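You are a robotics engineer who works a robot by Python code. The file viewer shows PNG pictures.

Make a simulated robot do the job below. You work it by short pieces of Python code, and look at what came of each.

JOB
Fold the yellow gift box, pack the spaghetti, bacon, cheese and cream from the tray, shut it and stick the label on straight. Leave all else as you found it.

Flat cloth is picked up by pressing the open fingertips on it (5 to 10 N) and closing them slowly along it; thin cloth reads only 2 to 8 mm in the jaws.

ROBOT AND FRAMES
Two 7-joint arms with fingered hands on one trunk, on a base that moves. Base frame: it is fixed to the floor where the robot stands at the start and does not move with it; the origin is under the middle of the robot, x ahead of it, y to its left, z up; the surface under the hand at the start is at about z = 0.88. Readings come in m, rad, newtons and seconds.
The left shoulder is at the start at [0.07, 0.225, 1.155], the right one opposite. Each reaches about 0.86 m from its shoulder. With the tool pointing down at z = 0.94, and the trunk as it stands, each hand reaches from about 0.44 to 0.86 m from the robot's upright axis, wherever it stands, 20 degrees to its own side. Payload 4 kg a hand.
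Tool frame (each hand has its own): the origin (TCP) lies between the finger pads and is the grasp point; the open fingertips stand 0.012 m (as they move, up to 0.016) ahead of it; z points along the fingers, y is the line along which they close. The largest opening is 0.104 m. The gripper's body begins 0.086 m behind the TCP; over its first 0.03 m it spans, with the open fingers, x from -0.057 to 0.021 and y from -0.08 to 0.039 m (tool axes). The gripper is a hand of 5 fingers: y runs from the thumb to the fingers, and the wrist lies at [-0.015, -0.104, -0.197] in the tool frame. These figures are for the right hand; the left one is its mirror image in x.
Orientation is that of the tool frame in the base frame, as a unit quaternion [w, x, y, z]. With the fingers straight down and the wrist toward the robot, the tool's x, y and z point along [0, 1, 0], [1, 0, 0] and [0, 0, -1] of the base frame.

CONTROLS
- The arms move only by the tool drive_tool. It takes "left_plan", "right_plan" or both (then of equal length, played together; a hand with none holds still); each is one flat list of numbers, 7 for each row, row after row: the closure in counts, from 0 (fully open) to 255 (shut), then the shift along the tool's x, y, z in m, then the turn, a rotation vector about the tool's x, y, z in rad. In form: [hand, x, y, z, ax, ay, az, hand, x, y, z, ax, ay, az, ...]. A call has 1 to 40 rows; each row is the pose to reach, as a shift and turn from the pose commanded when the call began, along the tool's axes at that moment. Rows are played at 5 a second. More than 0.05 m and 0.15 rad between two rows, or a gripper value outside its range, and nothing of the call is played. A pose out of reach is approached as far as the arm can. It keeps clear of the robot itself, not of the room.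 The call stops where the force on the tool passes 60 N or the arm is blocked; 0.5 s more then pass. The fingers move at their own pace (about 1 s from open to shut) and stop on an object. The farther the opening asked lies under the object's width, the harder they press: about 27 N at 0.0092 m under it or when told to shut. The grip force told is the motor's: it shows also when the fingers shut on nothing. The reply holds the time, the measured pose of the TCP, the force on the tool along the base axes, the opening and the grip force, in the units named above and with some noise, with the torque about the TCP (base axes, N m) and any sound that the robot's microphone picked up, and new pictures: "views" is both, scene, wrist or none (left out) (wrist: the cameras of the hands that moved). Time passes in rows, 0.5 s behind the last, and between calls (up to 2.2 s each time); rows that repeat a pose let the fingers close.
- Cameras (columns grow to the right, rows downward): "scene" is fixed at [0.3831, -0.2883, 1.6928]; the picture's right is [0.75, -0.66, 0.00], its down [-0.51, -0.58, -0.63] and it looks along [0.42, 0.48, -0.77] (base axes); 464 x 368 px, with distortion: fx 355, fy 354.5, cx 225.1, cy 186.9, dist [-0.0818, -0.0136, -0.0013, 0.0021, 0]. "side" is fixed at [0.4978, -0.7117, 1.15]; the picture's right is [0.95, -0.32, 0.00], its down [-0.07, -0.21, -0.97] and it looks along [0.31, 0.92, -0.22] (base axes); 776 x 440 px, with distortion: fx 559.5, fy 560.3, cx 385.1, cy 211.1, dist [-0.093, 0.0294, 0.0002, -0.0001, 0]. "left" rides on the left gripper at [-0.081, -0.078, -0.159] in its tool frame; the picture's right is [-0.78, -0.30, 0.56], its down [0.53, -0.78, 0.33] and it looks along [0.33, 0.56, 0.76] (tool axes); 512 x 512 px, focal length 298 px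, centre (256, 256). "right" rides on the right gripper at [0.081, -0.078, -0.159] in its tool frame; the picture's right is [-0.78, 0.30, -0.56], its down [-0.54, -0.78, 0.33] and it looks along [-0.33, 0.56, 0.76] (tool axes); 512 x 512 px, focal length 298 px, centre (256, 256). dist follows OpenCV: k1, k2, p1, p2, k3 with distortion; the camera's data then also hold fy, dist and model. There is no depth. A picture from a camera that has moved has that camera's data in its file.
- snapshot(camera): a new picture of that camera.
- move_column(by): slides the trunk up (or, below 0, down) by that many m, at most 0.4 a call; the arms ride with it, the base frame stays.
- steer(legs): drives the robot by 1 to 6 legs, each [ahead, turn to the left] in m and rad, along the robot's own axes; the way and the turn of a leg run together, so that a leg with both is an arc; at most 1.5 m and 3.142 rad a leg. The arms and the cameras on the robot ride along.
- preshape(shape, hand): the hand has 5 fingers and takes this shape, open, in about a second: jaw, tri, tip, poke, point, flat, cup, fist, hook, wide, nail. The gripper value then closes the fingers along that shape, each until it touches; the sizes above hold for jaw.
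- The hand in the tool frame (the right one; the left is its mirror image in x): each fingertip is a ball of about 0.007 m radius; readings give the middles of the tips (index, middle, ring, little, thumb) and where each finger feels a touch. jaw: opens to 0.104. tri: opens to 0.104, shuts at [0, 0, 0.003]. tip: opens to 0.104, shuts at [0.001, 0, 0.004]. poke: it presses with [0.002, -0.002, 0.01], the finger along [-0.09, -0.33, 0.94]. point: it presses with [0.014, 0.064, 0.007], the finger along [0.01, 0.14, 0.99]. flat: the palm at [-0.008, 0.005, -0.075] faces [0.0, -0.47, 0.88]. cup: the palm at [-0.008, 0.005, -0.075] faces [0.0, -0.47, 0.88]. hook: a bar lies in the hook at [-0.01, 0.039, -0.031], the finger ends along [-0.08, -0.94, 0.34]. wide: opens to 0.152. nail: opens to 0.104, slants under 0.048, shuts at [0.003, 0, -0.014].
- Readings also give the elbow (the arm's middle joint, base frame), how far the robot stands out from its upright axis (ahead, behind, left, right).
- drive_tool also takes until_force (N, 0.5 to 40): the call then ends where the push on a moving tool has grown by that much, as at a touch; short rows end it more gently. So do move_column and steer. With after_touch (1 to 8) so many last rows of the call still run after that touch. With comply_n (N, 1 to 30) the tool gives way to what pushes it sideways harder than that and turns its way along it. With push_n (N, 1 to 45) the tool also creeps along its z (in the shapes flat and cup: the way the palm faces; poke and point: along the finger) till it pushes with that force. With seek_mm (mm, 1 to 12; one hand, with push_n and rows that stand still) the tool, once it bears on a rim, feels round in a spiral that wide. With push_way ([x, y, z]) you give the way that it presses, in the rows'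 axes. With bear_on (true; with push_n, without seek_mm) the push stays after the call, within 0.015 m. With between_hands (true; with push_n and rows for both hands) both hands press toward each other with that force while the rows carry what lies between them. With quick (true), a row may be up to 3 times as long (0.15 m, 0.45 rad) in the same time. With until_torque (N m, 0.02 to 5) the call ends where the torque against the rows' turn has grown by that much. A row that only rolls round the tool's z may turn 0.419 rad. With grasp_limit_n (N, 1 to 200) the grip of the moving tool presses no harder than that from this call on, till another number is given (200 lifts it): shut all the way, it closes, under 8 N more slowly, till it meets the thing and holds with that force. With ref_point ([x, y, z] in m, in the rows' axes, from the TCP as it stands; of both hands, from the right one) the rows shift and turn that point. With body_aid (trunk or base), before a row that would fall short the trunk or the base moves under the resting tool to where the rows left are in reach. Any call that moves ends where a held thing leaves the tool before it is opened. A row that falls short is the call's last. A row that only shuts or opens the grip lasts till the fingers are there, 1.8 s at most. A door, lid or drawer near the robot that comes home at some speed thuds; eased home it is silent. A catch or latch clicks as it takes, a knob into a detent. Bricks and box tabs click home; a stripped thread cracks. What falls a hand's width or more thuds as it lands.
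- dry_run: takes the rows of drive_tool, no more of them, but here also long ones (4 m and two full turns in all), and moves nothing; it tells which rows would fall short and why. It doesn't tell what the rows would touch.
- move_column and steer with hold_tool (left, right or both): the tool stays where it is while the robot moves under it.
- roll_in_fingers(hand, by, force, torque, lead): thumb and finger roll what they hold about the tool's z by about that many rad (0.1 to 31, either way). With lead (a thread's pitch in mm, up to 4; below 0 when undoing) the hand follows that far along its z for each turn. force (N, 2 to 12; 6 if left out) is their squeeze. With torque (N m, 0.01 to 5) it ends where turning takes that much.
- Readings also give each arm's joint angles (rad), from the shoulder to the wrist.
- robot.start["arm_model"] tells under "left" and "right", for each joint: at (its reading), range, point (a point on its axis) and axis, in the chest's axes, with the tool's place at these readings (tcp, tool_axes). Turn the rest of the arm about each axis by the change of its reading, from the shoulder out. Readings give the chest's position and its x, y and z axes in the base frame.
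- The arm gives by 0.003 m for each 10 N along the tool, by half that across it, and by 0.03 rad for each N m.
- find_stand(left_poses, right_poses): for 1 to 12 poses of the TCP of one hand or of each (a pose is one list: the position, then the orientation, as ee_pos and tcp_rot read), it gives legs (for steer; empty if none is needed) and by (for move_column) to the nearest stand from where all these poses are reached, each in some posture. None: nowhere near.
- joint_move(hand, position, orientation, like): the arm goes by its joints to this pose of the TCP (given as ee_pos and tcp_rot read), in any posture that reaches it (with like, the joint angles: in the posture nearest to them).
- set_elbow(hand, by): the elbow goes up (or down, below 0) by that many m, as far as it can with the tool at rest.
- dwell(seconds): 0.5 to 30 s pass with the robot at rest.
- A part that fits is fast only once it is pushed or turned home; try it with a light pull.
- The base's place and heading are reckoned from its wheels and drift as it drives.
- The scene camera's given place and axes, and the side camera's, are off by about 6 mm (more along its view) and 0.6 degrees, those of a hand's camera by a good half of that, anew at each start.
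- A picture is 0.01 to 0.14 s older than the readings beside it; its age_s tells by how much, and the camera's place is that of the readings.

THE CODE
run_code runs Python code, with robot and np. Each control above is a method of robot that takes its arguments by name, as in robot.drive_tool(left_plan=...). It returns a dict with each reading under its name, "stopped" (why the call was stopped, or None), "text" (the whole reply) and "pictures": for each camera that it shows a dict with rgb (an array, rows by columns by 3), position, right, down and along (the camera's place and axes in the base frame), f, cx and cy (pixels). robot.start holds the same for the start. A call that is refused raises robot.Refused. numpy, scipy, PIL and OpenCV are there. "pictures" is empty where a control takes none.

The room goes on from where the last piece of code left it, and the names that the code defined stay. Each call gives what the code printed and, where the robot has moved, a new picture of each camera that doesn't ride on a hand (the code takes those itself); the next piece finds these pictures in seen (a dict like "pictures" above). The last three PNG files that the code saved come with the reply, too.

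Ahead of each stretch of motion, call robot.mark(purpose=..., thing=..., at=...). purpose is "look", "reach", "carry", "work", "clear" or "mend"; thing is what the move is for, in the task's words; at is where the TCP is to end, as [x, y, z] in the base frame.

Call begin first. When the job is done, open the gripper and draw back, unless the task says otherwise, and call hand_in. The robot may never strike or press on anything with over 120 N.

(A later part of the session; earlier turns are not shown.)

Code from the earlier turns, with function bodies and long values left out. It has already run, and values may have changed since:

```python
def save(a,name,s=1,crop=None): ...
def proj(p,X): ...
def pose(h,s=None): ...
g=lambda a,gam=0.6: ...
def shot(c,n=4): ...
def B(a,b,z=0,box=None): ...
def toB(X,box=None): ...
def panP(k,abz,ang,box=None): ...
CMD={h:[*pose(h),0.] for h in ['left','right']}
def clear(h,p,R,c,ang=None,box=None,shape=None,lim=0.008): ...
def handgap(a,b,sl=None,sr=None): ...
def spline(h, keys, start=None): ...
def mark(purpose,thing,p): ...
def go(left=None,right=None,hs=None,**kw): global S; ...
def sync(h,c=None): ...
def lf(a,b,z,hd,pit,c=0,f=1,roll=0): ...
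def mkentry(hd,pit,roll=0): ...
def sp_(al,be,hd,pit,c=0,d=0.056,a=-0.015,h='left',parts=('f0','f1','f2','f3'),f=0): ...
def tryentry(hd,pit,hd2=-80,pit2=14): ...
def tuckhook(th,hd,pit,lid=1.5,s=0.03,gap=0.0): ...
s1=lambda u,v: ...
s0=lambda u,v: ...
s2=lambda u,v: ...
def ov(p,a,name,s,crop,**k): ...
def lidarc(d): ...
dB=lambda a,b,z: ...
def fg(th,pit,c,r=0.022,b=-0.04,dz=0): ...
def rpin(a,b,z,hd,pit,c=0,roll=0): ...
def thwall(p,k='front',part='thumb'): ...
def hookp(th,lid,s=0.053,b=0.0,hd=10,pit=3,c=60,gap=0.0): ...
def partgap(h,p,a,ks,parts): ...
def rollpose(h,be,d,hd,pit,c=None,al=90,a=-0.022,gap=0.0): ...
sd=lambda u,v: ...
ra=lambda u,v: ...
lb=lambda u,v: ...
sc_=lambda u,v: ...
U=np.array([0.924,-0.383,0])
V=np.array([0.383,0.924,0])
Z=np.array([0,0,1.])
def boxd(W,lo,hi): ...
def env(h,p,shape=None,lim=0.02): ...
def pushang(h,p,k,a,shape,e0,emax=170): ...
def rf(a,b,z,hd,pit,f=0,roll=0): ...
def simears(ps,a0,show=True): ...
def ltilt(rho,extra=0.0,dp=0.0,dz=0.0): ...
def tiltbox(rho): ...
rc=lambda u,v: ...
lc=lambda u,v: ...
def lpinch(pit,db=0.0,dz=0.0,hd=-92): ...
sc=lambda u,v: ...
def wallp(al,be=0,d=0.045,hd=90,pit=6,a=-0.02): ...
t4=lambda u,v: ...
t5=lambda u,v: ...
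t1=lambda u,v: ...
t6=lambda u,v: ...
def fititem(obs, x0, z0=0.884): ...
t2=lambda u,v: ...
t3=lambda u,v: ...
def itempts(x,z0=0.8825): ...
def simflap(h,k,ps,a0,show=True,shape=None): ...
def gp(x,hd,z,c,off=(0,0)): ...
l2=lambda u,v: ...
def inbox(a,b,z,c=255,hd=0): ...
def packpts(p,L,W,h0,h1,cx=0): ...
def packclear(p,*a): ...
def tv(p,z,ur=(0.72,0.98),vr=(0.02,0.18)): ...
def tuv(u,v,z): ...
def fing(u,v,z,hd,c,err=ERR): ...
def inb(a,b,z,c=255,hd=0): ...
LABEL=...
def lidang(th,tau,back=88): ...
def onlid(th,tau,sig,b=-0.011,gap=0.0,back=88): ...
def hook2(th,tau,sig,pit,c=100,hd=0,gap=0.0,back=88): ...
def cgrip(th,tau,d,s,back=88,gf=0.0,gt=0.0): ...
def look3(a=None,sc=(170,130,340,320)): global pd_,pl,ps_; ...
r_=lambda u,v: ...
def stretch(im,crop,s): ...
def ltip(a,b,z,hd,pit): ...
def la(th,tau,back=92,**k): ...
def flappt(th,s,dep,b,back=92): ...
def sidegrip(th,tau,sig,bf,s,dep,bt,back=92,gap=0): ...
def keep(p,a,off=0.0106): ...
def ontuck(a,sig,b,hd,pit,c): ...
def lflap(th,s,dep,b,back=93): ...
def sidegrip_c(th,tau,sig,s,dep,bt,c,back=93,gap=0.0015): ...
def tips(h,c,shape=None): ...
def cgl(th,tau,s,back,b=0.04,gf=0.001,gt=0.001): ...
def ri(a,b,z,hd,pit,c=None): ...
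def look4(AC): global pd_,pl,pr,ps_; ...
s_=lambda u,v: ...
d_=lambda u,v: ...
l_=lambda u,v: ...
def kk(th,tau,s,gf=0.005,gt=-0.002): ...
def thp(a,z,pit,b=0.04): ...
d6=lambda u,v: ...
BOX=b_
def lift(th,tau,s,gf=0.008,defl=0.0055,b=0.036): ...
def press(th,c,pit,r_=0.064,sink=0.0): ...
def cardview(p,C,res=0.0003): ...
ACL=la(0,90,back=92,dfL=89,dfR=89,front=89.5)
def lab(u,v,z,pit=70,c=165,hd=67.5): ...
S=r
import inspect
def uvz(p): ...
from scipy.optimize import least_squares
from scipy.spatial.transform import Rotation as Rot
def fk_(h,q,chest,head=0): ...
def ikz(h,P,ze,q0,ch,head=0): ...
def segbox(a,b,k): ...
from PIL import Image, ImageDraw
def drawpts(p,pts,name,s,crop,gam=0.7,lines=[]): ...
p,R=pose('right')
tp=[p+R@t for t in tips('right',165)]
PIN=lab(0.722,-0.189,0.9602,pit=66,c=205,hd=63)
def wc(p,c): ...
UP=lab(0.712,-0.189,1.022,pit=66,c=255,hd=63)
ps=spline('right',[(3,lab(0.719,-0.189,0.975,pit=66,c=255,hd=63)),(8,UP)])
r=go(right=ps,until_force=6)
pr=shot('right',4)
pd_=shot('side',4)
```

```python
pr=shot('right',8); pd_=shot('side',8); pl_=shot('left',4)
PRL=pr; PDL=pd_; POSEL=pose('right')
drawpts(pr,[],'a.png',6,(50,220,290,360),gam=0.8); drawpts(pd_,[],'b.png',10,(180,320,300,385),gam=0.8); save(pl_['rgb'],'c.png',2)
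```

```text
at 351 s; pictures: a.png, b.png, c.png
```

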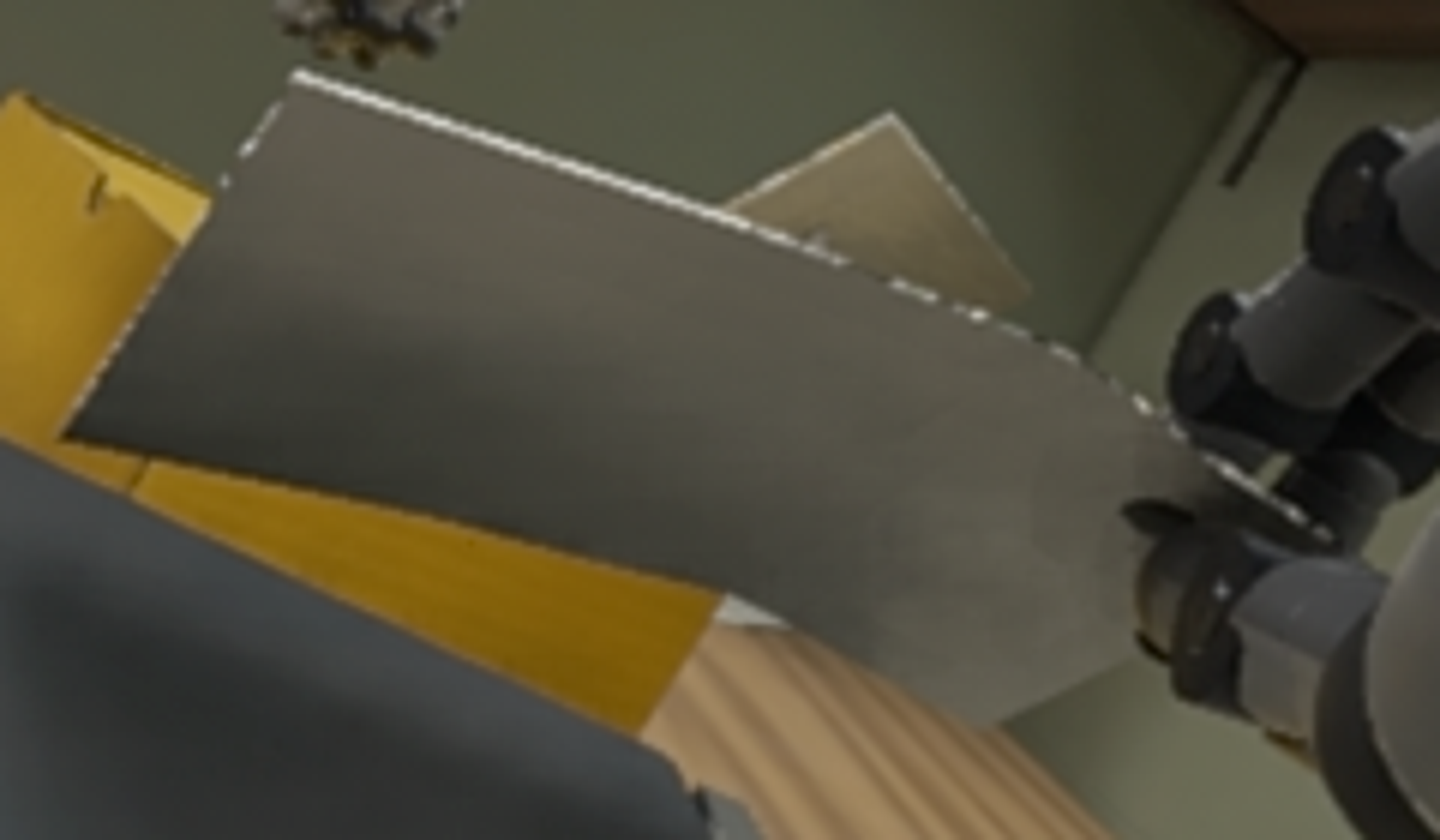

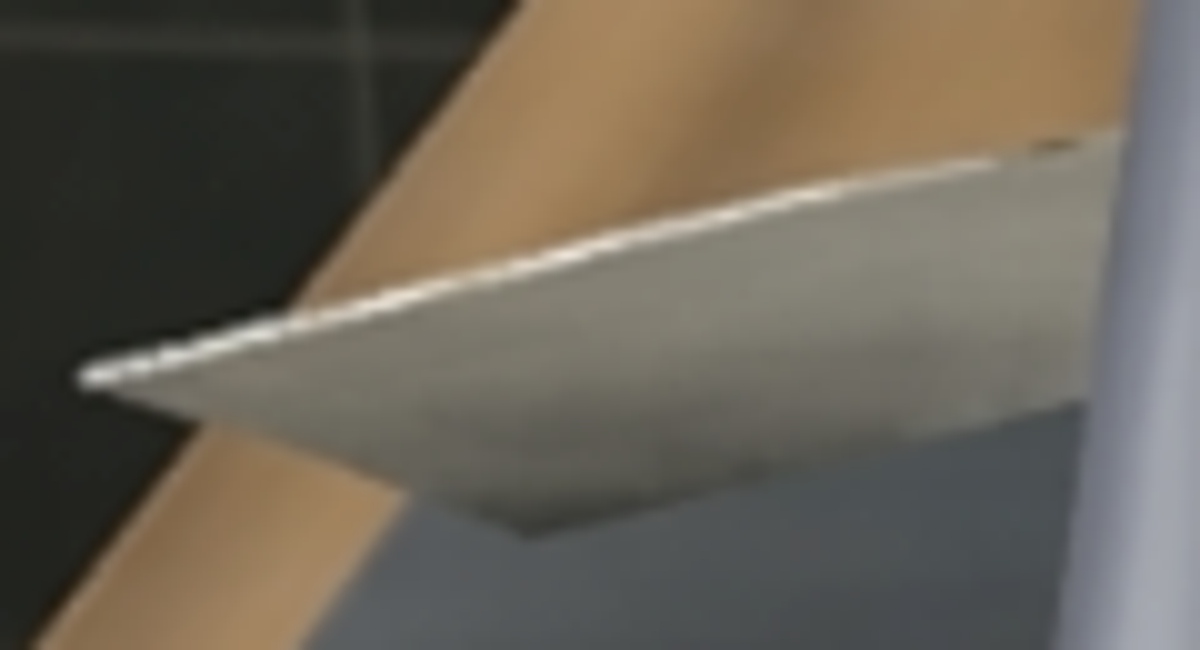

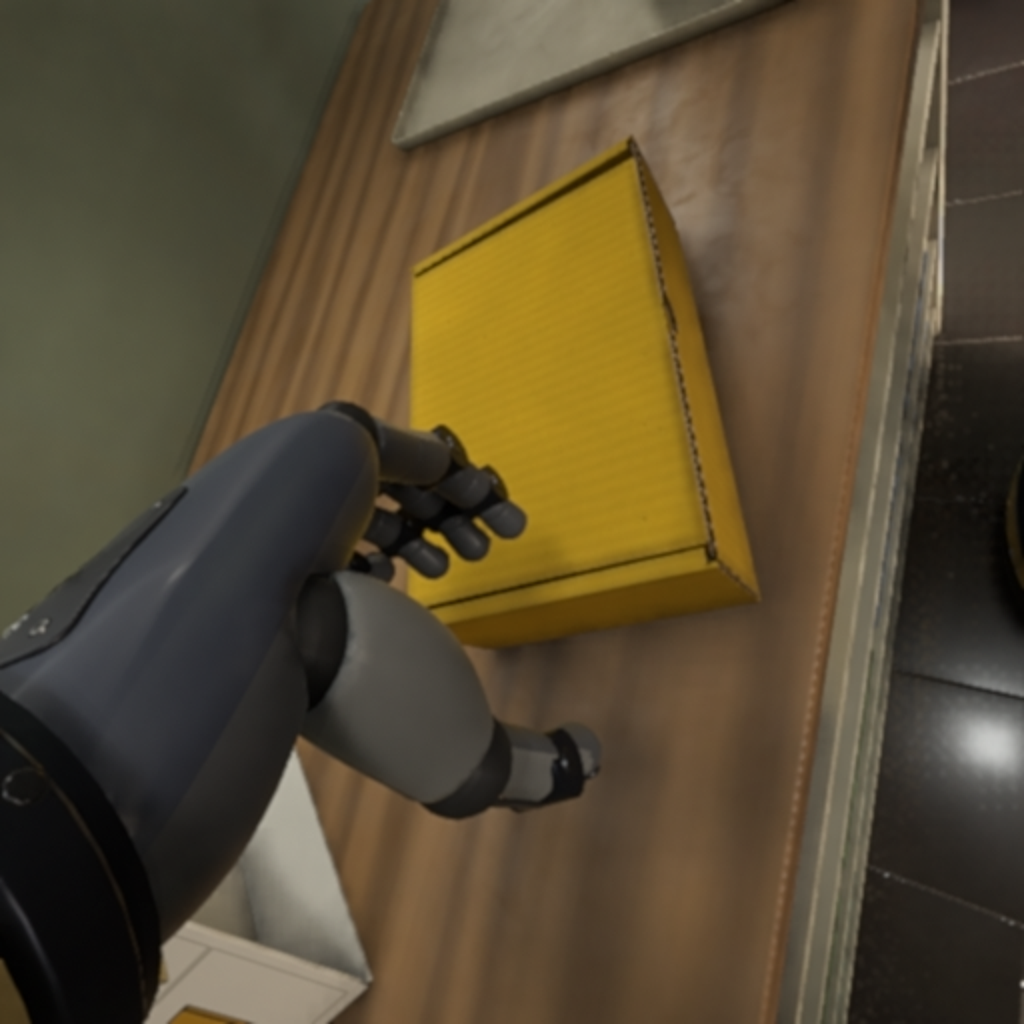

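```python
LW,LL=0.075,0.115; NS=10
def strip(x):
    # frame: origin at the free end's middle, X toward the head end, Y to the right edge, Z = X x Y (up)
    R=Rot.from_rotvec(x[3:6]).as_matrix(); a=np.r_[0,np.cumsum(x[6:6+NS-1])]
    c=np.zeros((NS+1,3)); c[1:,0]=np.cumsum(np.cos(a))*LL/NS; c[1:,2]=-np.cumsum(np.sin(a))*LL/NS
    c=c@R.T+x[:3]; y=R[:,1]*LW/2
    return c+y,c-y   # right edge, left edge (index 0 free end, -1 head end)
def PR(p,X): return np.array([np.ravel(proj(p,np.array(q)))[:2] for q in X])
def dpoly(P,q):
    best=None
    for i in range(len(P)-1):
        d=P[i+1]-P[i]; t=np.clip((q-P[i])@d/(d@d),0,1); e=q-P[i]-t*d; n=np.linalg.norm(e)
        if best is None or n<abs(best): best=n*np.sign(d[0]*e[1]-d[1]*e[0])
    return best
def fitstrip(obs,x0,reg=3,extra=None):
    def f(x):
        Rr,Ll=strip(x); out=[]
        for p,s,c,w,o in obs:
            a=PR(p,Rr); b=PR(p,Ll); cv=lambda q: np.array(q)/s-0.5+np.array(c)
            for k,q in o.items():
                if k=='hR': out+=list(w*(a[-1]-cv(q)))
                elif k=='hL': out+=list(w*(b[-1]-cv(q)))
                elif k=='fR': out+=list(w*(a[0]-cv(q)))
                elif k=='fL': out+=list(w*(b[0]-cv(q)))
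                elif k=='R': out+=[w*dpoly(a,cv(z)) for z in q]
                elif k=='L': out+=[w*dpoly(b,cv(z)) for z in q]
                elif k=='F': out+=[w*dpoly(np.array([a[0],b[0]]),cv(z)) for z in q]
                elif k=='H': out+=[w*dpoly(np.array([a[-1],b[-1]]),cv(z)) for z in q]
        out+=list(reg*x[6:])
        if extra: out+=list(extra(x))
        return np.array(out)
    r=least_squares(f,x0,x_scale=np.r_[[0.01]*3,[0.1]*(len(x0)-3)]); return r.x,r.fun
oR=dict(hR=(293,74),hL=(62,438),fL=(990,728),fR=(1340,545),R=[(500,143),(720,218),(900,287),(980,317),(1065,352),(1142,405),(1220,465),(1300,517)],L=[(250,476),(470,526),(720,592),(790,628),(880,675)],F=[(1135,660)])
oD=dict(hR=(78,378),hL=(530,540),R=[(400,298),(700,218),(950,168),(1100,135)],L=[(800,468),(1080,400)])
R0_=np.array([-U,-V,Z]).T
x0=np.r_[tuv(0.724,-0.168,1.008),Rot.from_matrix(R0_@Rot.from_euler('x',25,degrees=True).as_matrix()).as_rotvec(),np.zeros(NS-1)]
for nm,obs in (('right only',[(PRL,6,(50,220),1,oR)]),('both',[(PRL,6,(50,220),1,oR),(PDL,10,(180,320),0.3,oD)])):
    xs,res=fitstrip(obs,x0); Rr,Ll=strip(xs); p,R=POSEL
    print(nm,np.round(res,1)); print(np.round(np.degrees(xs[6:]),1))
    for k,X in dict(fR=Rr[0],fL=Ll[0],hR=Rr[-1],hL=Ll[-1]).items(): print(k,uvz(X),np.round(R.T@(X-p),4))
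    print('Y axis',uvz(Rot.from_rotvec(xs[3:6]).as_matrix()[:,1]),R.T@Rot.from_rotvec(xs[3:6]).as_matrix()[:,1])
    if nm=='right only': XS1=xs
XS2=xs
drawpts(PRL,[],'a.png',6,(50,220,290,360),gam=0.8,lines=[list(Rr)+list(Ll[::-1])+[Rr[0]]])
```

```text
right only [-0.6  0.4  1.2 -0.2 -2.1  0.9  1.6 -0.1  0.3  0.2 -0.  -0.2  0.6 -0.1
 -0.7 -0.6 -0.4 -0.2  0.1 -0.1  1.  -1.  -0.2 -0.1  0.5  0.5  0.  -0.1
  0.2  0.   0. ]
[-3.2 -1.6  8.9  9.8  0.5 -2.   3.5  0.   0.7]
fR [ 0.7234 -0.192   1.0294] [-0.0117  0.0062 -0.0038]
fL [ 0.7252 -0.1312  0.9855] [-0.0084 -0.0088  0.0696]
hR [ 0.6108 -0.1995  1.0146] [ 0.1    -0.0137 -0.013 ]
hL [ 0.6125 -0.1387  0.9707] [ 0.1034 -0.0288  0.0604]
Y axis [-0.0233 -0.8106  0.5854] [-0.04452032  0.2002268  -0.97873754]
both [-1.1  0.5 -0.9 -0.6 -2.   0.3  3.5  0.4  0.7  0.5  0.3 -0.3  0.2 -0.3
 -0.6 -0.6 -0.3  0.2 -0.1  0.1  1.2 -0.7  2.5 -1.3  1.8 -1.2 -0.7 -0.7
 -0.6 -0.7 -0.6 -0.8 -0.3 -0.2  0.4  0.7  0.1 -0.4  0.3  0.1 -0.1]
[-5.5 -3.4  8.  13.2  1.6 -6.8  5.6  1.6 -1.6]
fR [ 0.7232 -0.1946  1.0296] [-0.0117  0.0052 -0.0063]
fL [ 0.7239 -0.1334  0.9863] [-0.0073 -0.0091  0.0672]
hR [ 0.6108 -0.204   1.0145] [ 0.0996 -0.0157 -0.0171]
hL [ 0.6115 -0.1428  0.9711] [ 0.104  -0.0301  0.0564]
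Y axis [-0.0096 -0.8166  0.5774] [-0.0586635   0.19096092 -0.97984311]
at 351 s; pictures: a.png
```

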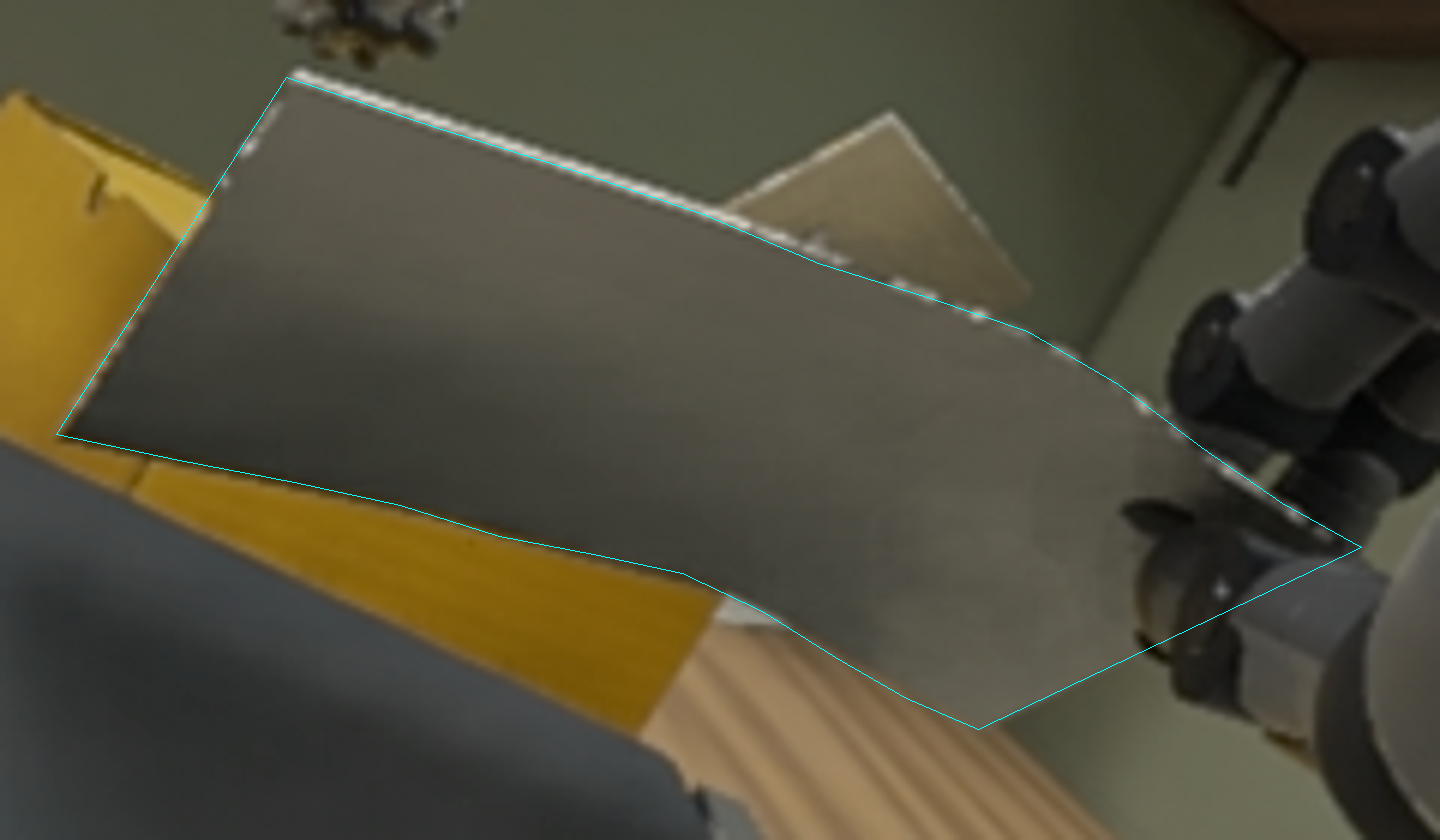

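```python
def labframe(xs,ps):
    Rr,Ll=strip(xs); p,R=ps
    Y=(Rr[0]-Ll[0]); Y/=np.linalg.norm(Y); X=Rr[3]-Rr[0]; X-=Y*(X@Y); X/=np.linalg.norm(X)
    RL=np.array([X,Y,np.cross(X,Y)]).T
    return R.T@(Ll[0]-p),R.T@RL     # fL corner and label axes in the tool frame
for xs in (XS1,XS2): print(*[np.round(z,4) for z in labframe(xs,POSEL)],sep='\n')
oL,RLt=labframe(XS1,POSEL)
print('TCP in label frame',RLt.T@(-oL))
ZL=0.960
def labpose(tau,a=0.0575,b=0.0185,z=0.0,yaw=0,phi=0,c=255,dev=0):
    # label's fL corner at B(a,b,lid+z), tilt tau; dev: hand pitched further down than the label's rest attitude
    Rl=BOX['R']@Rot.from_euler('z',yaw,degrees=True).as_matrix()@np.array([[-1,0,0],[0,-1,0],[0,0,1.]]).T@Rot.from_euler('y',phi,degrees=True).as_matrix()
    R1=Rl@Rot.from_euler('x',tau,degrees=True).as_matrix(); R2=Rl@Rot.from_euler('x',tau+dev,degrees=True).as_matrix()
    f=B(a,b,0); f[2]=ZL+z
    pin=np.array([0,0,0.003]); pl=RLt.T@(pin-oL)
    Rt=R2@RLt.T
    return [f+R1@pl-Rt@pin,Rt,c]
q0=np.array(S['right_joint angles']); ch=np.array(S['chest position'])
for tau,dev in ((35,0),(30,0),(25,0),(20,0),(25,10),(20,15),(20,25),(16,30)):
    P=labpose(tau,dev=dev)
    print(tau,dev,np.round(toB(P[0]),4),'pitch %.0f'%np.degrees(np.arccos(-P[1][2,2])),clear('right',P[0],P[1],255,ang=ACL,lim=0.02))
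    for ze in (1.0,1.04,1.08):
        q,e,pts=ikz('right',P,ze,q0,ch)
        print('    ',ze,np.round(q,2),'e%.4f'%e,'elb',np.round(pts[3],3),'w6',np.round(pts[5],3),'disp %.3f tab %.3f'%(segbox(pts[3],pts[5],'disp'),segbox(pts[3],pts[5],'tableR')))
```

```text
[-0.0084 -0.0088  0.0696]
[[ 0.999  -0.0445 -0.0072]
 [ 0.0159  0.2002  0.9796]
 [-0.0422 -0.9787  0.2007]]
[-0.0073 -0.0091  0.0672]
[[ 0.9981 -0.0587  0.0164]
 [-0.0049  0.191   0.9816]
 [-0.0607 -0.9798  0.1903]]
TCP in label frame [ 0.0114211   0.06951412 -0.00537114]
35 0 [ 0.0461 -0.0415  0.1135] pitch 67 ['lid-thumb 14', 'strR-thumb 20', 'inR-thumb 20', 'dfR-thumb 19']
     1.0 [ 0.99  0.52 -1.    1.07  2.86 -1.16 -1.75] e0.0000 elb [ 0.471 -0.375  1.   ] w6 [ 0.761 -0.266  0.978] disp 0.032 tab 0.096
     1.04 [ 1.15  0.58 -1.35  1.07  3.2  -1.14 -1.92] e0.0000 elb [ 0.483 -0.39   1.04 ] w6 [ 0.761 -0.266  0.978] disp 0.056 tab 0.096
     1.08 [ 1.32  0.59 -1.7   1.07  3.51 -1.17 -2.09] e0.0000 elb [ 0.495 -0.391  1.08 ] w6 [ 0.761 -0.266  0.978] disp 0.078 tab 0.096
30 0 [ 0.0461 -0.0444  0.1081] pitch 72 ['lid-thumb 4', 'beR-thumb 16', 'outR-thumb 11', 'strR-thumb 9', 'inR-thumb 9', 'dfR-thumb 9']
     1.0 [ 0.99  0.51 -1.08  1.01  3.03 -1.21 -1.87] e0.0000 elb [ 0.472 -0.372  1.   ] w6 [ 0.761 -0.267  0.954] disp 0.025 tab 0.072
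     1.04 [ 1.16  0.56 -1.45  1.01  3.37 -1.22 -2.04] e0.0000 elb [ 0.486 -0.383  1.04 ] w6 [ 0.761 -0.267  0.954] disp 0.048 tab 0.072
     1.08 [ 1.33  0.55 -1.82  1.01  3.69 -1.27 -2.19] e0.0000 elb [ 0.501 -0.381  1.08 ] w6 [ 0.761 -0.267  0.954] disp 0.070 tab 0.072
25 0 [ 0.0461 -0.0468  0.1025] pitch 77 ['lid-thumb -6', 'beR-thumb 4', 'outR-thumb -1', 'strR-thumb -2', 'inR-thumb -2', 'dfR-thumb -3', 'table-wrist 3']
     1.0 [ 1.01  0.49 -1.18  0.95  3.19 -1.28 -1.97] e0.0000 elb [ 0.476 -0.366  1.   ] w6 [ 0.761 -0.265  0.929] disp 0.018 tab 0.047
     1.04 [ 1.18  0.52 -1.57  0.95  3.54 -1.31 -2.13] e0.0000 elb [ 0.492 -0.374  1.04 ] w6 [ 0.761 -0.265  0.929] disp 0.042 tab 0.047
     1.08 [ 1.35  0.5  -1.96  0.95  3.88 -1.4  -2.27] e0.0000 elb [ 0.509 -0.366  1.08 ] w6 [ 0.761 -0.265  0.929] disp 0.066 tab 0.047
20 0 [ 0.0461 -0.0487  0.0967] pitch 82 ['back-f3 12', 'lid-thumb -12', 'beR-thumb -7', 'outR-thumb -13', 'strR-thumb -14', 'inR-thumb -13', 'dfR-thumb -11', 'table-wrist -21']
     1.0 [ 1.02  0.46 -1.28  0.87  3.35 -1.37 -2.06] e0.0000 elb [ 0.481 -0.356  1.   ] w6 [ 0.761 -0.261  0.905] disp 0.016 tab 0.023
     1.04 [ 1.2   0.48 -1.71  0.87  3.72 -1.43 -2.21] e0.0000 elb [ 0.499 -0.359  1.04 ] w6 [ 0.761 -0.261  0.905] disp 0.041 tab 0.023
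     1.08 [ 1.37  0.42 -2.15  0.87  4.1  -1.55 -2.34] e0.0000 elb [ 0.518 -0.344  1.08 ] w6 [ 0.761 -0.261  0.905] disp 0.069 tab 0.023
25 10 [ 0.0461 -0.0466  0.103 ] pitch 67 ['lid-thumb 3', 'beR-thumb 15', 'outR-thumb 11', 'strR-thumb 8', 'inR-thumb 8', 'dfR-thumb 8']
     1.0 [ 0.99  0.52 -1.03  1.04  2.89 -1.18 -1.78] e0.0000 elb [ 0.47  -0.376  1.   ] w6 [ 0.761 -0.271  0.968] disp 0.028 tab 0.086
     1.04 [ 1.15  0.58 -1.39  1.04  3.23 -1.17 -1.96] e0.0000 elb [ 0.483 -0.389  1.04 ] w6 [ 0.761 -0.271  0.968] disp 0.051 tab 0.086
     1.08 [ 1.32  0.58 -1.74  1.04  3.54 -1.2  -2.12] e0.0000 elb [ 0.496 -0.389  1.08 ] w6 [ 0.761 -0.271  0.968] disp 0.072 tab 0.086
20 15 [ 0.0461 -0.0484  0.0975] pitch 67 ['lid-thumb -2', 'beR-thumb 10', 'outR-thumb 5', 'strR-thumb 3', 'inR-thumb 3', 'dfR-thumb 2']
     1.0 [ 0.99  0.52 -1.04  1.03  2.91 -1.19 -1.8 ] e0.0000 elb [ 0.47  -0.376  1.   ] w6 [ 0.761 -0.273  0.962] disp 0.026 tab 0.080
     1.04 [ 1.15  0.58 -1.41  1.03  3.25 -1.18 -1.97] e0.0000 elb [ 0.483 -0.389  1.04 ] w6 [ 0.761 -0.273  0.962] disp 0.049 tab 0.080
     1.08 [ 1.33  0.57 -1.77  1.03  3.57 -1.22 -2.13] e0.0000 elb [ 0.497 -0.388  1.08 ] w6 [ 0.761 -0.273  0.962] disp 0.070 tab 0.080
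20 25 [ 0.0461 -0.0482  0.0979] pitch 57 ['lid-thumb 5', 'beR-thumb 19', 'outR-thumb 16', 'strR-thumb 12', 'inR-thumb 12', 'dfR-thumb 11']
     1.0 [ 0.98  0.53 -0.91  1.11  2.6  -1.15 -1.59] e0.0000 elb [ 0.469 -0.378  1.   ] w6 [ 0.761 -0.272  1.002] disp 0.039 tab 0.118
     1.04 [ 1.14  0.6  -1.25  1.11  2.92 -1.09 -1.76] e0.0000 elb [ 0.478 -0.396  1.04 ] w6 [ 0.761 -0.272  1.002] disp 0.064 tab 0.120
     1.08 [ 1.31  0.62 -1.59  1.11  3.23 -1.08 -1.93] e0.0000 elb [ 0.489 -0.401  1.08 ] w6 [ 0.761 -0.272  1.002] disp 0.085 tab 0.120
16 30 [ 0.0461 -0.0493  0.0935] pitch 56 ['lid-thumb 0', 'beR-thumb 16', 'outR-thumb 12', 'strR-thumb 9', 'inR-thumb 9', 'dfR-thumb 7']
     1.0 [ 0.98  0.53 -0.91  1.11  2.58 -1.15 -1.58] e0.0000 elb [ 0.469 -0.378  1.   ] w6 [ 0.761 -0.273  1.001] disp 0.039 tab 0.118
     1.04 [ 1.14  0.6  -1.25  1.11  2.9  -1.08 -1.75] e0.0000 elb [ 0.478 -0.396  1.04 ] w6 [ 0.761 -0.273  1.001] disp 0.064 tab 0.119
     1.08 [ 1.31  0.62 -1.59  1.11  3.22 -1.07 -1.92] e0.0000 elb [ 0.489 -0.401  1.08 ] w6 [ 0.761 -0.273  1.001] disp 0.085 tab 0.119
at 351 s; pictures: none, as the robot has not moved
```

```python
def ikq5(h,P,q5,q0,ch,head=0):
    def f(q):
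        p,R,pts=fk_(h,q,ch,head)
        return np.r_[p-P[0],0.2*Rot.from_matrix(R@P[1].T).as_rotvec(),0.2*(q[4]-q5)]
    r=least_squares(f,q0); return r.x,np.abs(r.fun).max(),fk_(h,r.x,ch,head)[2]
qb=np.array([0.99,0.52,-1.,1.07,2.86,-1.16,-1.75])
for dz in (0,0.06,0.12,0.18):
  for tau,dev in ((35,0),(28,12),(25,20),(25,28)):
    P=labpose(tau,dev=dev); out=''
    for q5 in (2.3,2.55,2.75):
        q,e,pts=ikq5('right',P,q5,qb,ch+[0,0,dz])
        out+=' | q5 %.2f q4 %.2f e%.3f elb %s disp %.3f'%(q5,q[3],e,np.round(pts[3],2),segbox(pts[3],pts[5],'disp'))
    print(dz,'pitch %.0f'%np.degrees(np.arccos(-P[1][2,2])),out)
```

```text
0 pitch 67  | q5 2.30 q4 1.07 e0.000 elb [ 0.46 -0.32  0.94] disp 0.008 | q5 2.55 q4 1.07 e0.000 elb [ 0.46 -0.35  0.97] disp 0.007 | q5 2.75 q4 1.07 e0.000 elb [ 0.47 -0.37  0.99] disp 0.024
0 pitch 62  | q5 2.30 q4 1.09 e0.000 elb [ 0.46 -0.34  0.95] disp 0.000 | q5 2.55 q4 1.09 e0.000 elb [ 0.46 -0.36  0.98] disp 0.020 | q5 2.75 q4 1.09 e0.000 elb [ 0.47 -0.38  1.  ] disp 0.038
0 pitch 57  | q5 2.30 q4 1.12 e0.000 elb [ 0.46 -0.35  0.97] disp 0.011 | q5 2.55 q4 1.12 e0.000 elb [ 0.47 -0.37  1.  ] disp 0.036 | q5 2.75 q4 1.12 e0.000 elb [ 0.47 -0.39  1.02] disp 0.055
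0 pitch 49  | q5 2.30 q4 1.17 e0.000 elb [ 0.47 -0.37  1.  ] disp 0.036 | q5 2.55 q4 1.17 e0.000 elb [ 0.48 -0.39  1.03] disp 0.067 | q5 2.75 q4 1.17 e0.000 elb [ 0.48 -0.4   1.05] disp 0.088
0.06 pitch 67  | q5 2.30 q4 0.91 e0.000 elb [ 0.45 -0.31  0.99] disp 0.036 | q5 2.55 q4 0.91 e0.000 elb [ 0.46 -0.33  1.01] disp 0.045 | q5 2.75 q4 0.91 e0.000 elb [ 0.47 -0.35  1.03] disp 0.055
0.06 pitch 62  | q5 2.30 q4 0.95 e0.000 elb [ 0.45 -0.32  1.  ] disp 0.040 | q5 2.55 q4 0.95 e0.000 elb [ 0.46 -0.35  1.02] disp 0.054 | q5 2.75 q4 0.95 e0.000 elb [ 0.47 -0.36  1.04] disp 0.065
0.06 pitch 57  | q5 2.30 q4 0.99 e0.000 elb [ 0.46 -0.34  1.01] disp 0.050 | q5 2.55 q4 0.99 e0.000 elb [ 0.46 -0.36  1.04] disp 0.067 | q5 2.75 q4 0.99 e0.000 elb [ 0.47 -0.37  1.06] disp 0.079
0.06 pitch 49  | q5 2.30 q4 1.07 e0.000 elb [ 0.46 -0.36  1.03] disp 0.074 | q5 2.55 q4 1.07 e0.000 elb [ 0.47 -0.38  1.06] disp 0.094 | q5 2.75 q4 1.07 e0.000 elb [ 0.48 -0.39  1.09] disp 0.108
0.12 pitch 67  | q5 2.30 q4 0.66 e0.000 elb [ 0.46 -0.29  1.06] disp 0.089 | q5 2.55 q4 0.66 e0.000 elb [ 0.47 -0.3   1.07] disp 0.091 | q5 2.75 q4 0.66 e0.000 elb [ 0.47 -0.32  1.08] disp 0.094
0.12 pitch 62  | q5 2.30 q4 0.72 e0.000 elb [ 0.46 -0.3   1.06] disp 0.088 | q5 2.55 q4 0.72 e0.000 elb [ 0.47 -0.32  1.07] disp 0.092 | q5 2.75 q4 0.72 e0.000 elb [ 0.47 -0.33  1.09] disp 0.097
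0.12 pitch 57  | q5 2.30 q4 0.80 e0.000 elb [ 0.46 -0.31  1.06] disp 0.092 | q5 2.55 q4 0.80 e0.000 elb [ 0.47 -0.33  1.08] disp 0.099 | q5 2.75 q4 0.80 e0.000 elb [ 0.47 -0.34  1.1 ] disp 0.106
0.12 pitch 49  | q5 2.30 q4 0.91 e0.000 elb [ 0.46 -0.34  1.08] disp 0.108 | q5 2.55 q4 0.91 e0.000 elb [ 0.47 -0.35  1.1 ] disp 0.119 | q5 2.75 q4 0.91 e0.000 elb [ 0.48 -0.36  1.12] disp 0.128
0.18 pitch 67  | q5 2.30 q4 0.12 e0.003 elb [ 0.49 -0.25  1.15] disp 0.141 | q5 2.55 q4 0.12 e0.003 elb [ 0.49 -0.25  1.15] disp 0.141 | q5 2.75 q4 0.12 e0.003 elb [ 0.49 -0.25  1.15] disp 0.141
0.18 pitch 62  | q5 2.30 q4 0.12 e0.001 elb [ 0.5  -0.25  1.16] disp 0.145 | q5 2.55 q4 0.12 e0.001 elb [ 0.5  -0.25  1.16] disp 0.145 | q5 2.75 q4 0.12 e0.001 elb [ 0.5  -0.25  1.16] disp 0.145
0.18 pitch 57  | q5 2.30 q4 0.42 e0.000 elb [ 0.48 -0.28  1.13] disp 0.136 | q5 2.55 q4 0.42 e0.000 elb [ 0.48 -0.29  1.14] disp 0.137 | q5 2.75 q4 0.42 e0.000 elb [ 0.49 -0.29  1.15] disp 0.138
0.18 pitch 49  | q5 2.30 q4 0.66 e0.000 elb [ 0.47 -0.31  1.13] disp 0.143 | q5 2.55 q4 0.66 e0.000 elb [ 0.48 -0.32  1.15] disp 0.146 | q5 2.75 q4 0.66 e0.000 elb [ 0.48 -0.33  1.16] disp 0.150
at 351 s; pictures: none, as the robot has not moved
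```

```python
HOV=labpose(35,b=0.0185+0.009,z=0.028)
st=[CMD['right'][0]+[0,0,0.10],CMD['right'][1],255]
def blend(A,Bp,t,dz=0):
    R=A[1]@Rot.from_rotvec(t*Rot.from_matrix(A[1].T@Bp[1]).as_rotvec()).as_matrix()
    return [A[0]+(Bp[0]-A[0])*t+[0,0,dz],R,A[2]+(Bp[2]-A[2])*t]
ps=spline('right',[(9,blend(st,HOV,0.5,0.02)),(6,blend(st,HOV,0.88,0.018)),(4,HOV)],start=st)
q=q0.copy()
for p in ps[::2]+[ps[-1]]:
    q,e,pts=ikq5('right',p,2.45,q,ch+[0,0,0.1])
    print(np.round(p[0],3),np.round(q,2),'e%.3f elb %s disp %.3f'%(e,np.round(pts[3],2),min(segbox(pts[3],pts[5],'disp'),segbox(pts[5],pts[6],'disp'))),clear('right',p[0],p[1],255,ang=ACL,lim=0.03),env('right',p,lim=0.03))
print(handgap(CMD['left'],HOV))
print(tips('left',146),S['left_fingertips'])
```

```text
[ 0.589 -0.438  1.121] [ 0.09  0.81  0.55  1.34  2.45 -1.61 -1.27] e0.000 elb [ 0.26 -0.47  1.03] disp 0.183 [] []
[ 0.604 -0.402  1.117] [ 0.11  0.78  0.46  1.4   2.45 -1.55 -1.29] e0.000 elb [ 0.26 -0.46  1.03] disp 0.162 [] []
[ 0.624 -0.351  1.11 ] [ 0.16  0.76  0.31  1.45  2.45 -1.47 -1.32] e0.000 elb [ 0.28 -0.46  1.02] disp 0.134 [] []
[ 0.647 -0.294  1.102] [ 0.24  0.73  0.13  1.48  2.45 -1.38 -1.36] e0.000 elb [ 0.3  -0.45  1.02] disp 0.105 [] []
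[ 0.669 -0.241  1.093] [ 0.35  0.7  -0.05  1.46  2.45 -1.32 -1.41] e0.000 elb [ 0.32 -0.44  1.02] disp 0.085 [] []
[ 0.691 -0.186  1.082] [ 0.46  0.64 -0.23  1.4   2.45 -1.27 -1.47] e0.000 elb [ 0.36 -0.42  1.02] disp 0.076 [] []
[ 0.714 -0.128  1.068] [ 0.59  0.55 -0.4   1.28  2.45 -1.25 -1.54] e0.000 elb [ 0.39 -0.39  1.03] disp 0.072 [] []
[ 0.732 -0.084  1.053] [ 0.69  0.45 -0.51  1.14  2.45 -1.27 -1.6 ] e0.000 elb [ 0.42 -0.36  1.03] disp 0.072 [] []
[ 0.745 -0.052  1.036] [ 0.76  0.37 -0.57  0.99  2.45 -1.31 -1.68] e0.000 elb [ 0.45 -0.33  1.04] disp 0.072 [] []
[ 0.752 -0.034  1.023] [ 0.8   0.31 -0.6   0.88  2.45 -1.35 -1.73] e0.000 elb [ 0.46 -0.31  1.04] disp 0.077 [] []
[ 0.752 -0.034  1.023] [ 0.8   0.31 -0.6   0.88  2.45 -1.35 -1.73] e0.000 elb [ 0.46 -0.31  1.04] disp 0.077 [] []
(np.float64(0.126), 'f1', 'f0')
[[-0.006       0.0392963   0.00337892]
 [ 0.011       0.0392963   0.004     ]
 [ 0.02762108  0.0402963   0.        ]
 [ 0.04262108  0.03919088 -0.01634758]
 [-0.         -0.03967521  0.00237892]] [[-0.0061, 0.0394, 0.0045], [0.0107, 0.0398, 0.0038], [0.028, 0.0401, -0.0003], [0.0416, 0.0413, -0.0118], [0.0007, -0.0402, 0.0038]]
at 351 s; pictures: none, as the robot has not moved
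```

```python
mark('carry','label',HOV[0])
r=robot.move_column(by=0.10,hold_tool='left'); print(r['stopped'])
S.update({k:v for k,v in r.items() if k not in ('pictures',)})
print(S['chest position'],S['right_ee_pos'],S['left_ee_pos'],S['right_touch'],S['right_elbow'])
sync('right',255); sync('left',146)
st=CMD['right']
ps=spline('right',[(9,blend(st,HOV,0.5,0.02)),(6,blend(st,HOV,0.88,0.018)),(4,HOV)])
assert abs(st[0][2]-1.122)<0.015
r=go(right=ps)
print(r['stopped'],S['right_elbow'])
pr=shot('right',6); pl_=shot('left',6); ps_=shot('scene',6); pd_=shot('side',6); POSEH=pose('right')
save(pl_['rgb'],'a.png',2); save(pr['rgb'],'b.png',2); save(ps_['rgb'],'c.png',5,(160,170,330,330))
```

```text
None
[0.1487, -0.0004, 1.2528] [0.5843, -0.4481, 1.1215] [0.6751, 0.152, 1.032] [[0.0076, -0.001, 0.0032], [-0.0107, -0.0003, 0.0036], None, None, [-0.0002, -0.0009, 0.0018]] [0.2405, -0.4851, 1.0504]
right err mm [-2.   3.1  1.7] rad 0.006
time: 357.7
left_ee_pos: [0.6737, 0.1502, 1.0332]
left_ft_force: [-0.7, 0.4, 0.8]
left_finger_gap: 0.0641
left_grasp_force: 0.1
left_joint angles: [1.751, 0.874, -1.874, 1.754, 1.962, -0.836, -0.546]
right_ee_pos: [0.7502, -0.0312, 1.0252]
right_ft_force: [0.2, -0.8, 0.0]
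right_finger_gap: 0.0002
right_grasp_force: 11.9
right_touch: [[0.0074, -0.0013, 0.0027], [-0.0086, -0.0007, 0.0033], -, -, [0.0001, -0.0006, 0.002]]
right_joint angles: [0.73, 0.178, -0.274, 0.89, 2.126, -1.454, -1.623]
right joints allow a turn about the tool's z of: [1.047, -0.698]
robot x, y, heading: [0.1511, 0.0011, -0.002]
chest position: [0.1487, -0.0002, 1.2533]
None [0.4517, -0.275, 1.0235]
at 358 s; pictures: scene, side, a.png, b.png, c.png
```

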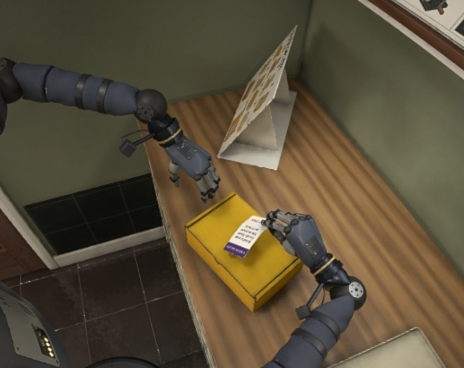

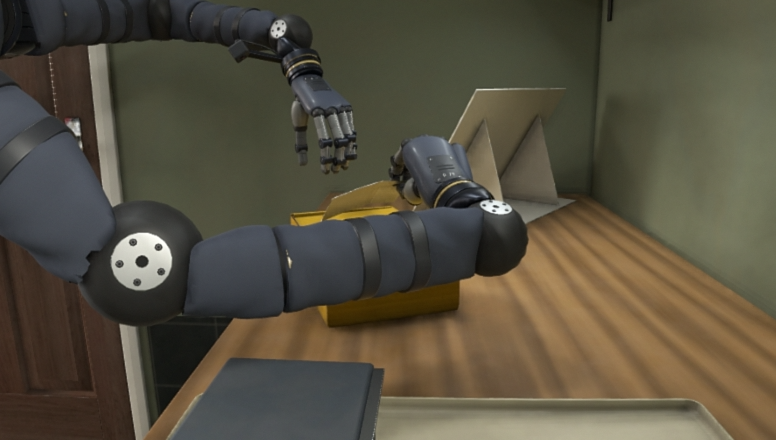

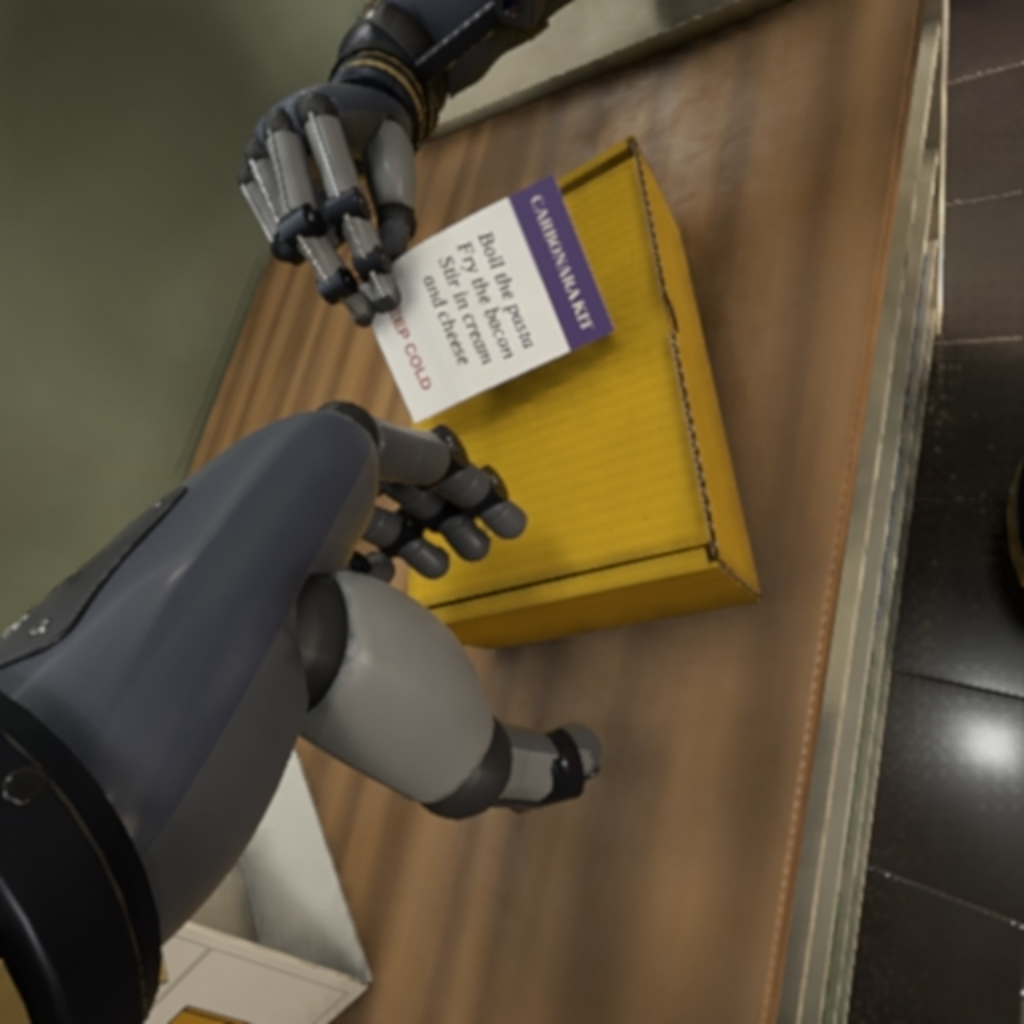

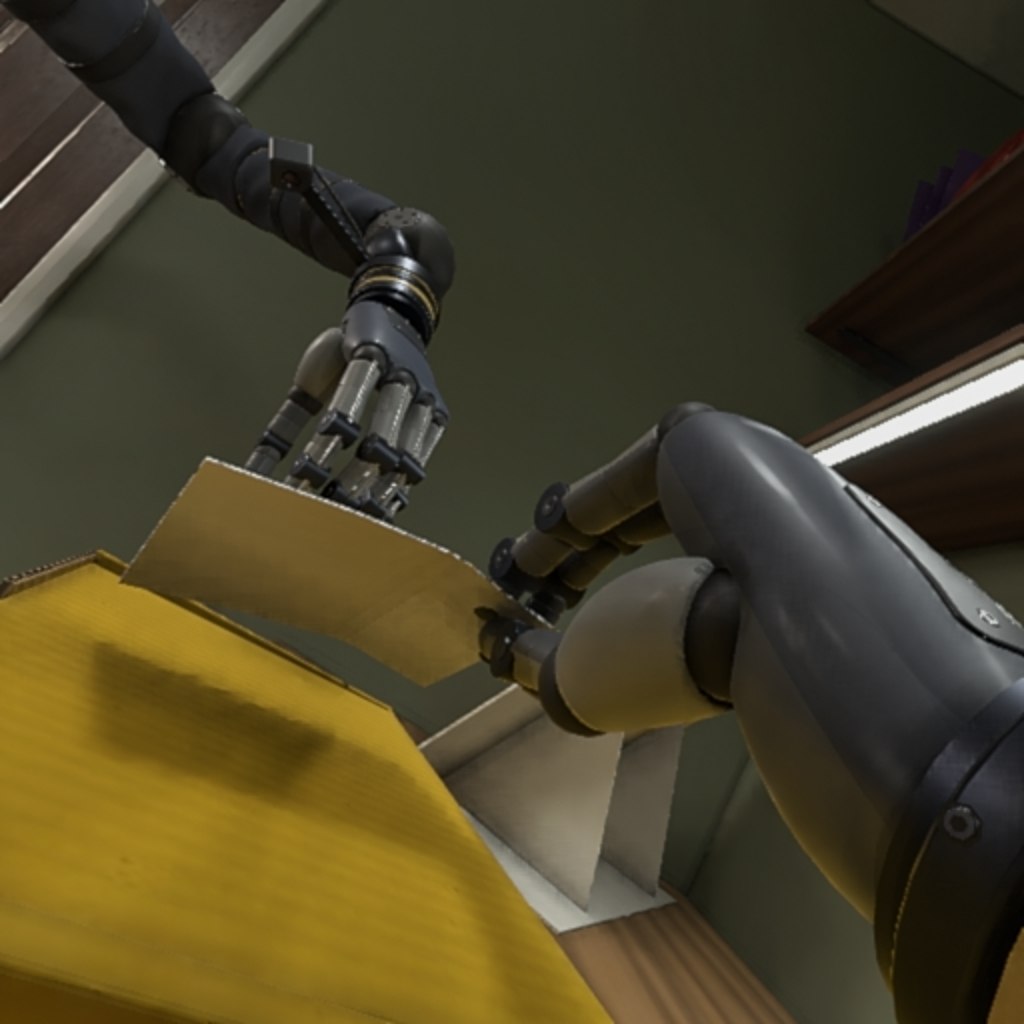

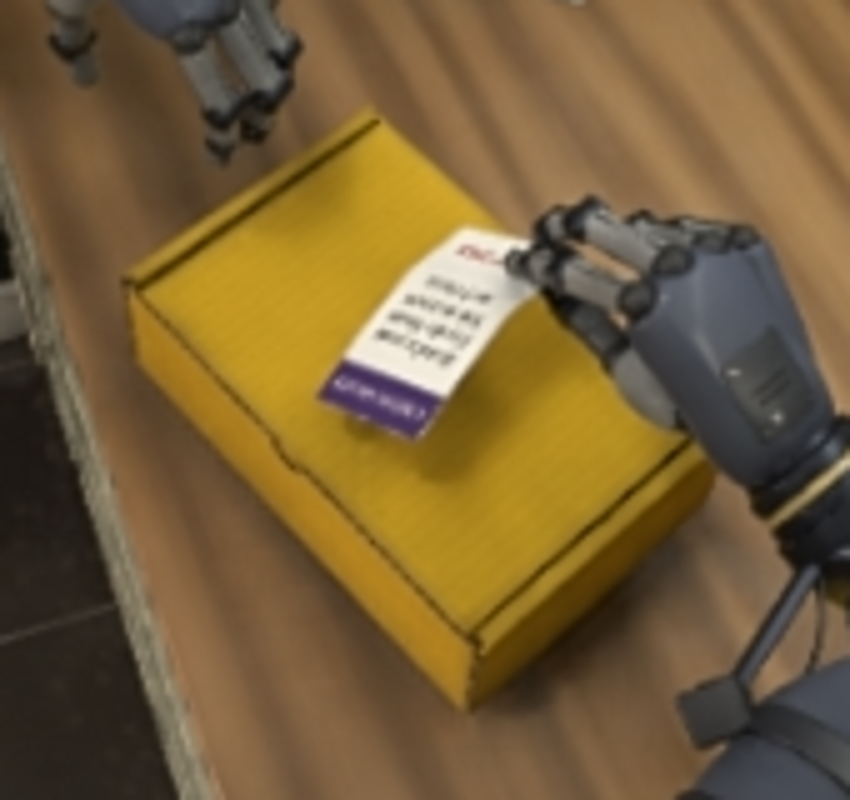

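```python
H_l,H_r,H_s=pl_,pr,ps_
drawpts(H_l,[],'a.png',6,(175,55,385,310),gam=0.9); drawpts(H_r,[],'b.png',6,(35,215,290,385),gam=0.8); drawpts(H_s,[],'c.png',10,(175,182,315,318),gam=1)
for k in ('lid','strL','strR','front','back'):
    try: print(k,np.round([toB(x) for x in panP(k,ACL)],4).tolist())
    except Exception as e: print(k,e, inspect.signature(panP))
```

```text
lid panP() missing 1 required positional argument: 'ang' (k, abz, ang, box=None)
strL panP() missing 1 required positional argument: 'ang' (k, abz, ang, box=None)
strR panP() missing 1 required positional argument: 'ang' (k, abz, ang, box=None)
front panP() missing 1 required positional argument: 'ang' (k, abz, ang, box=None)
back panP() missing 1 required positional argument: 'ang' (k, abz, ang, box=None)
at 358 s; pictures: a.png, b.png, c.png
```

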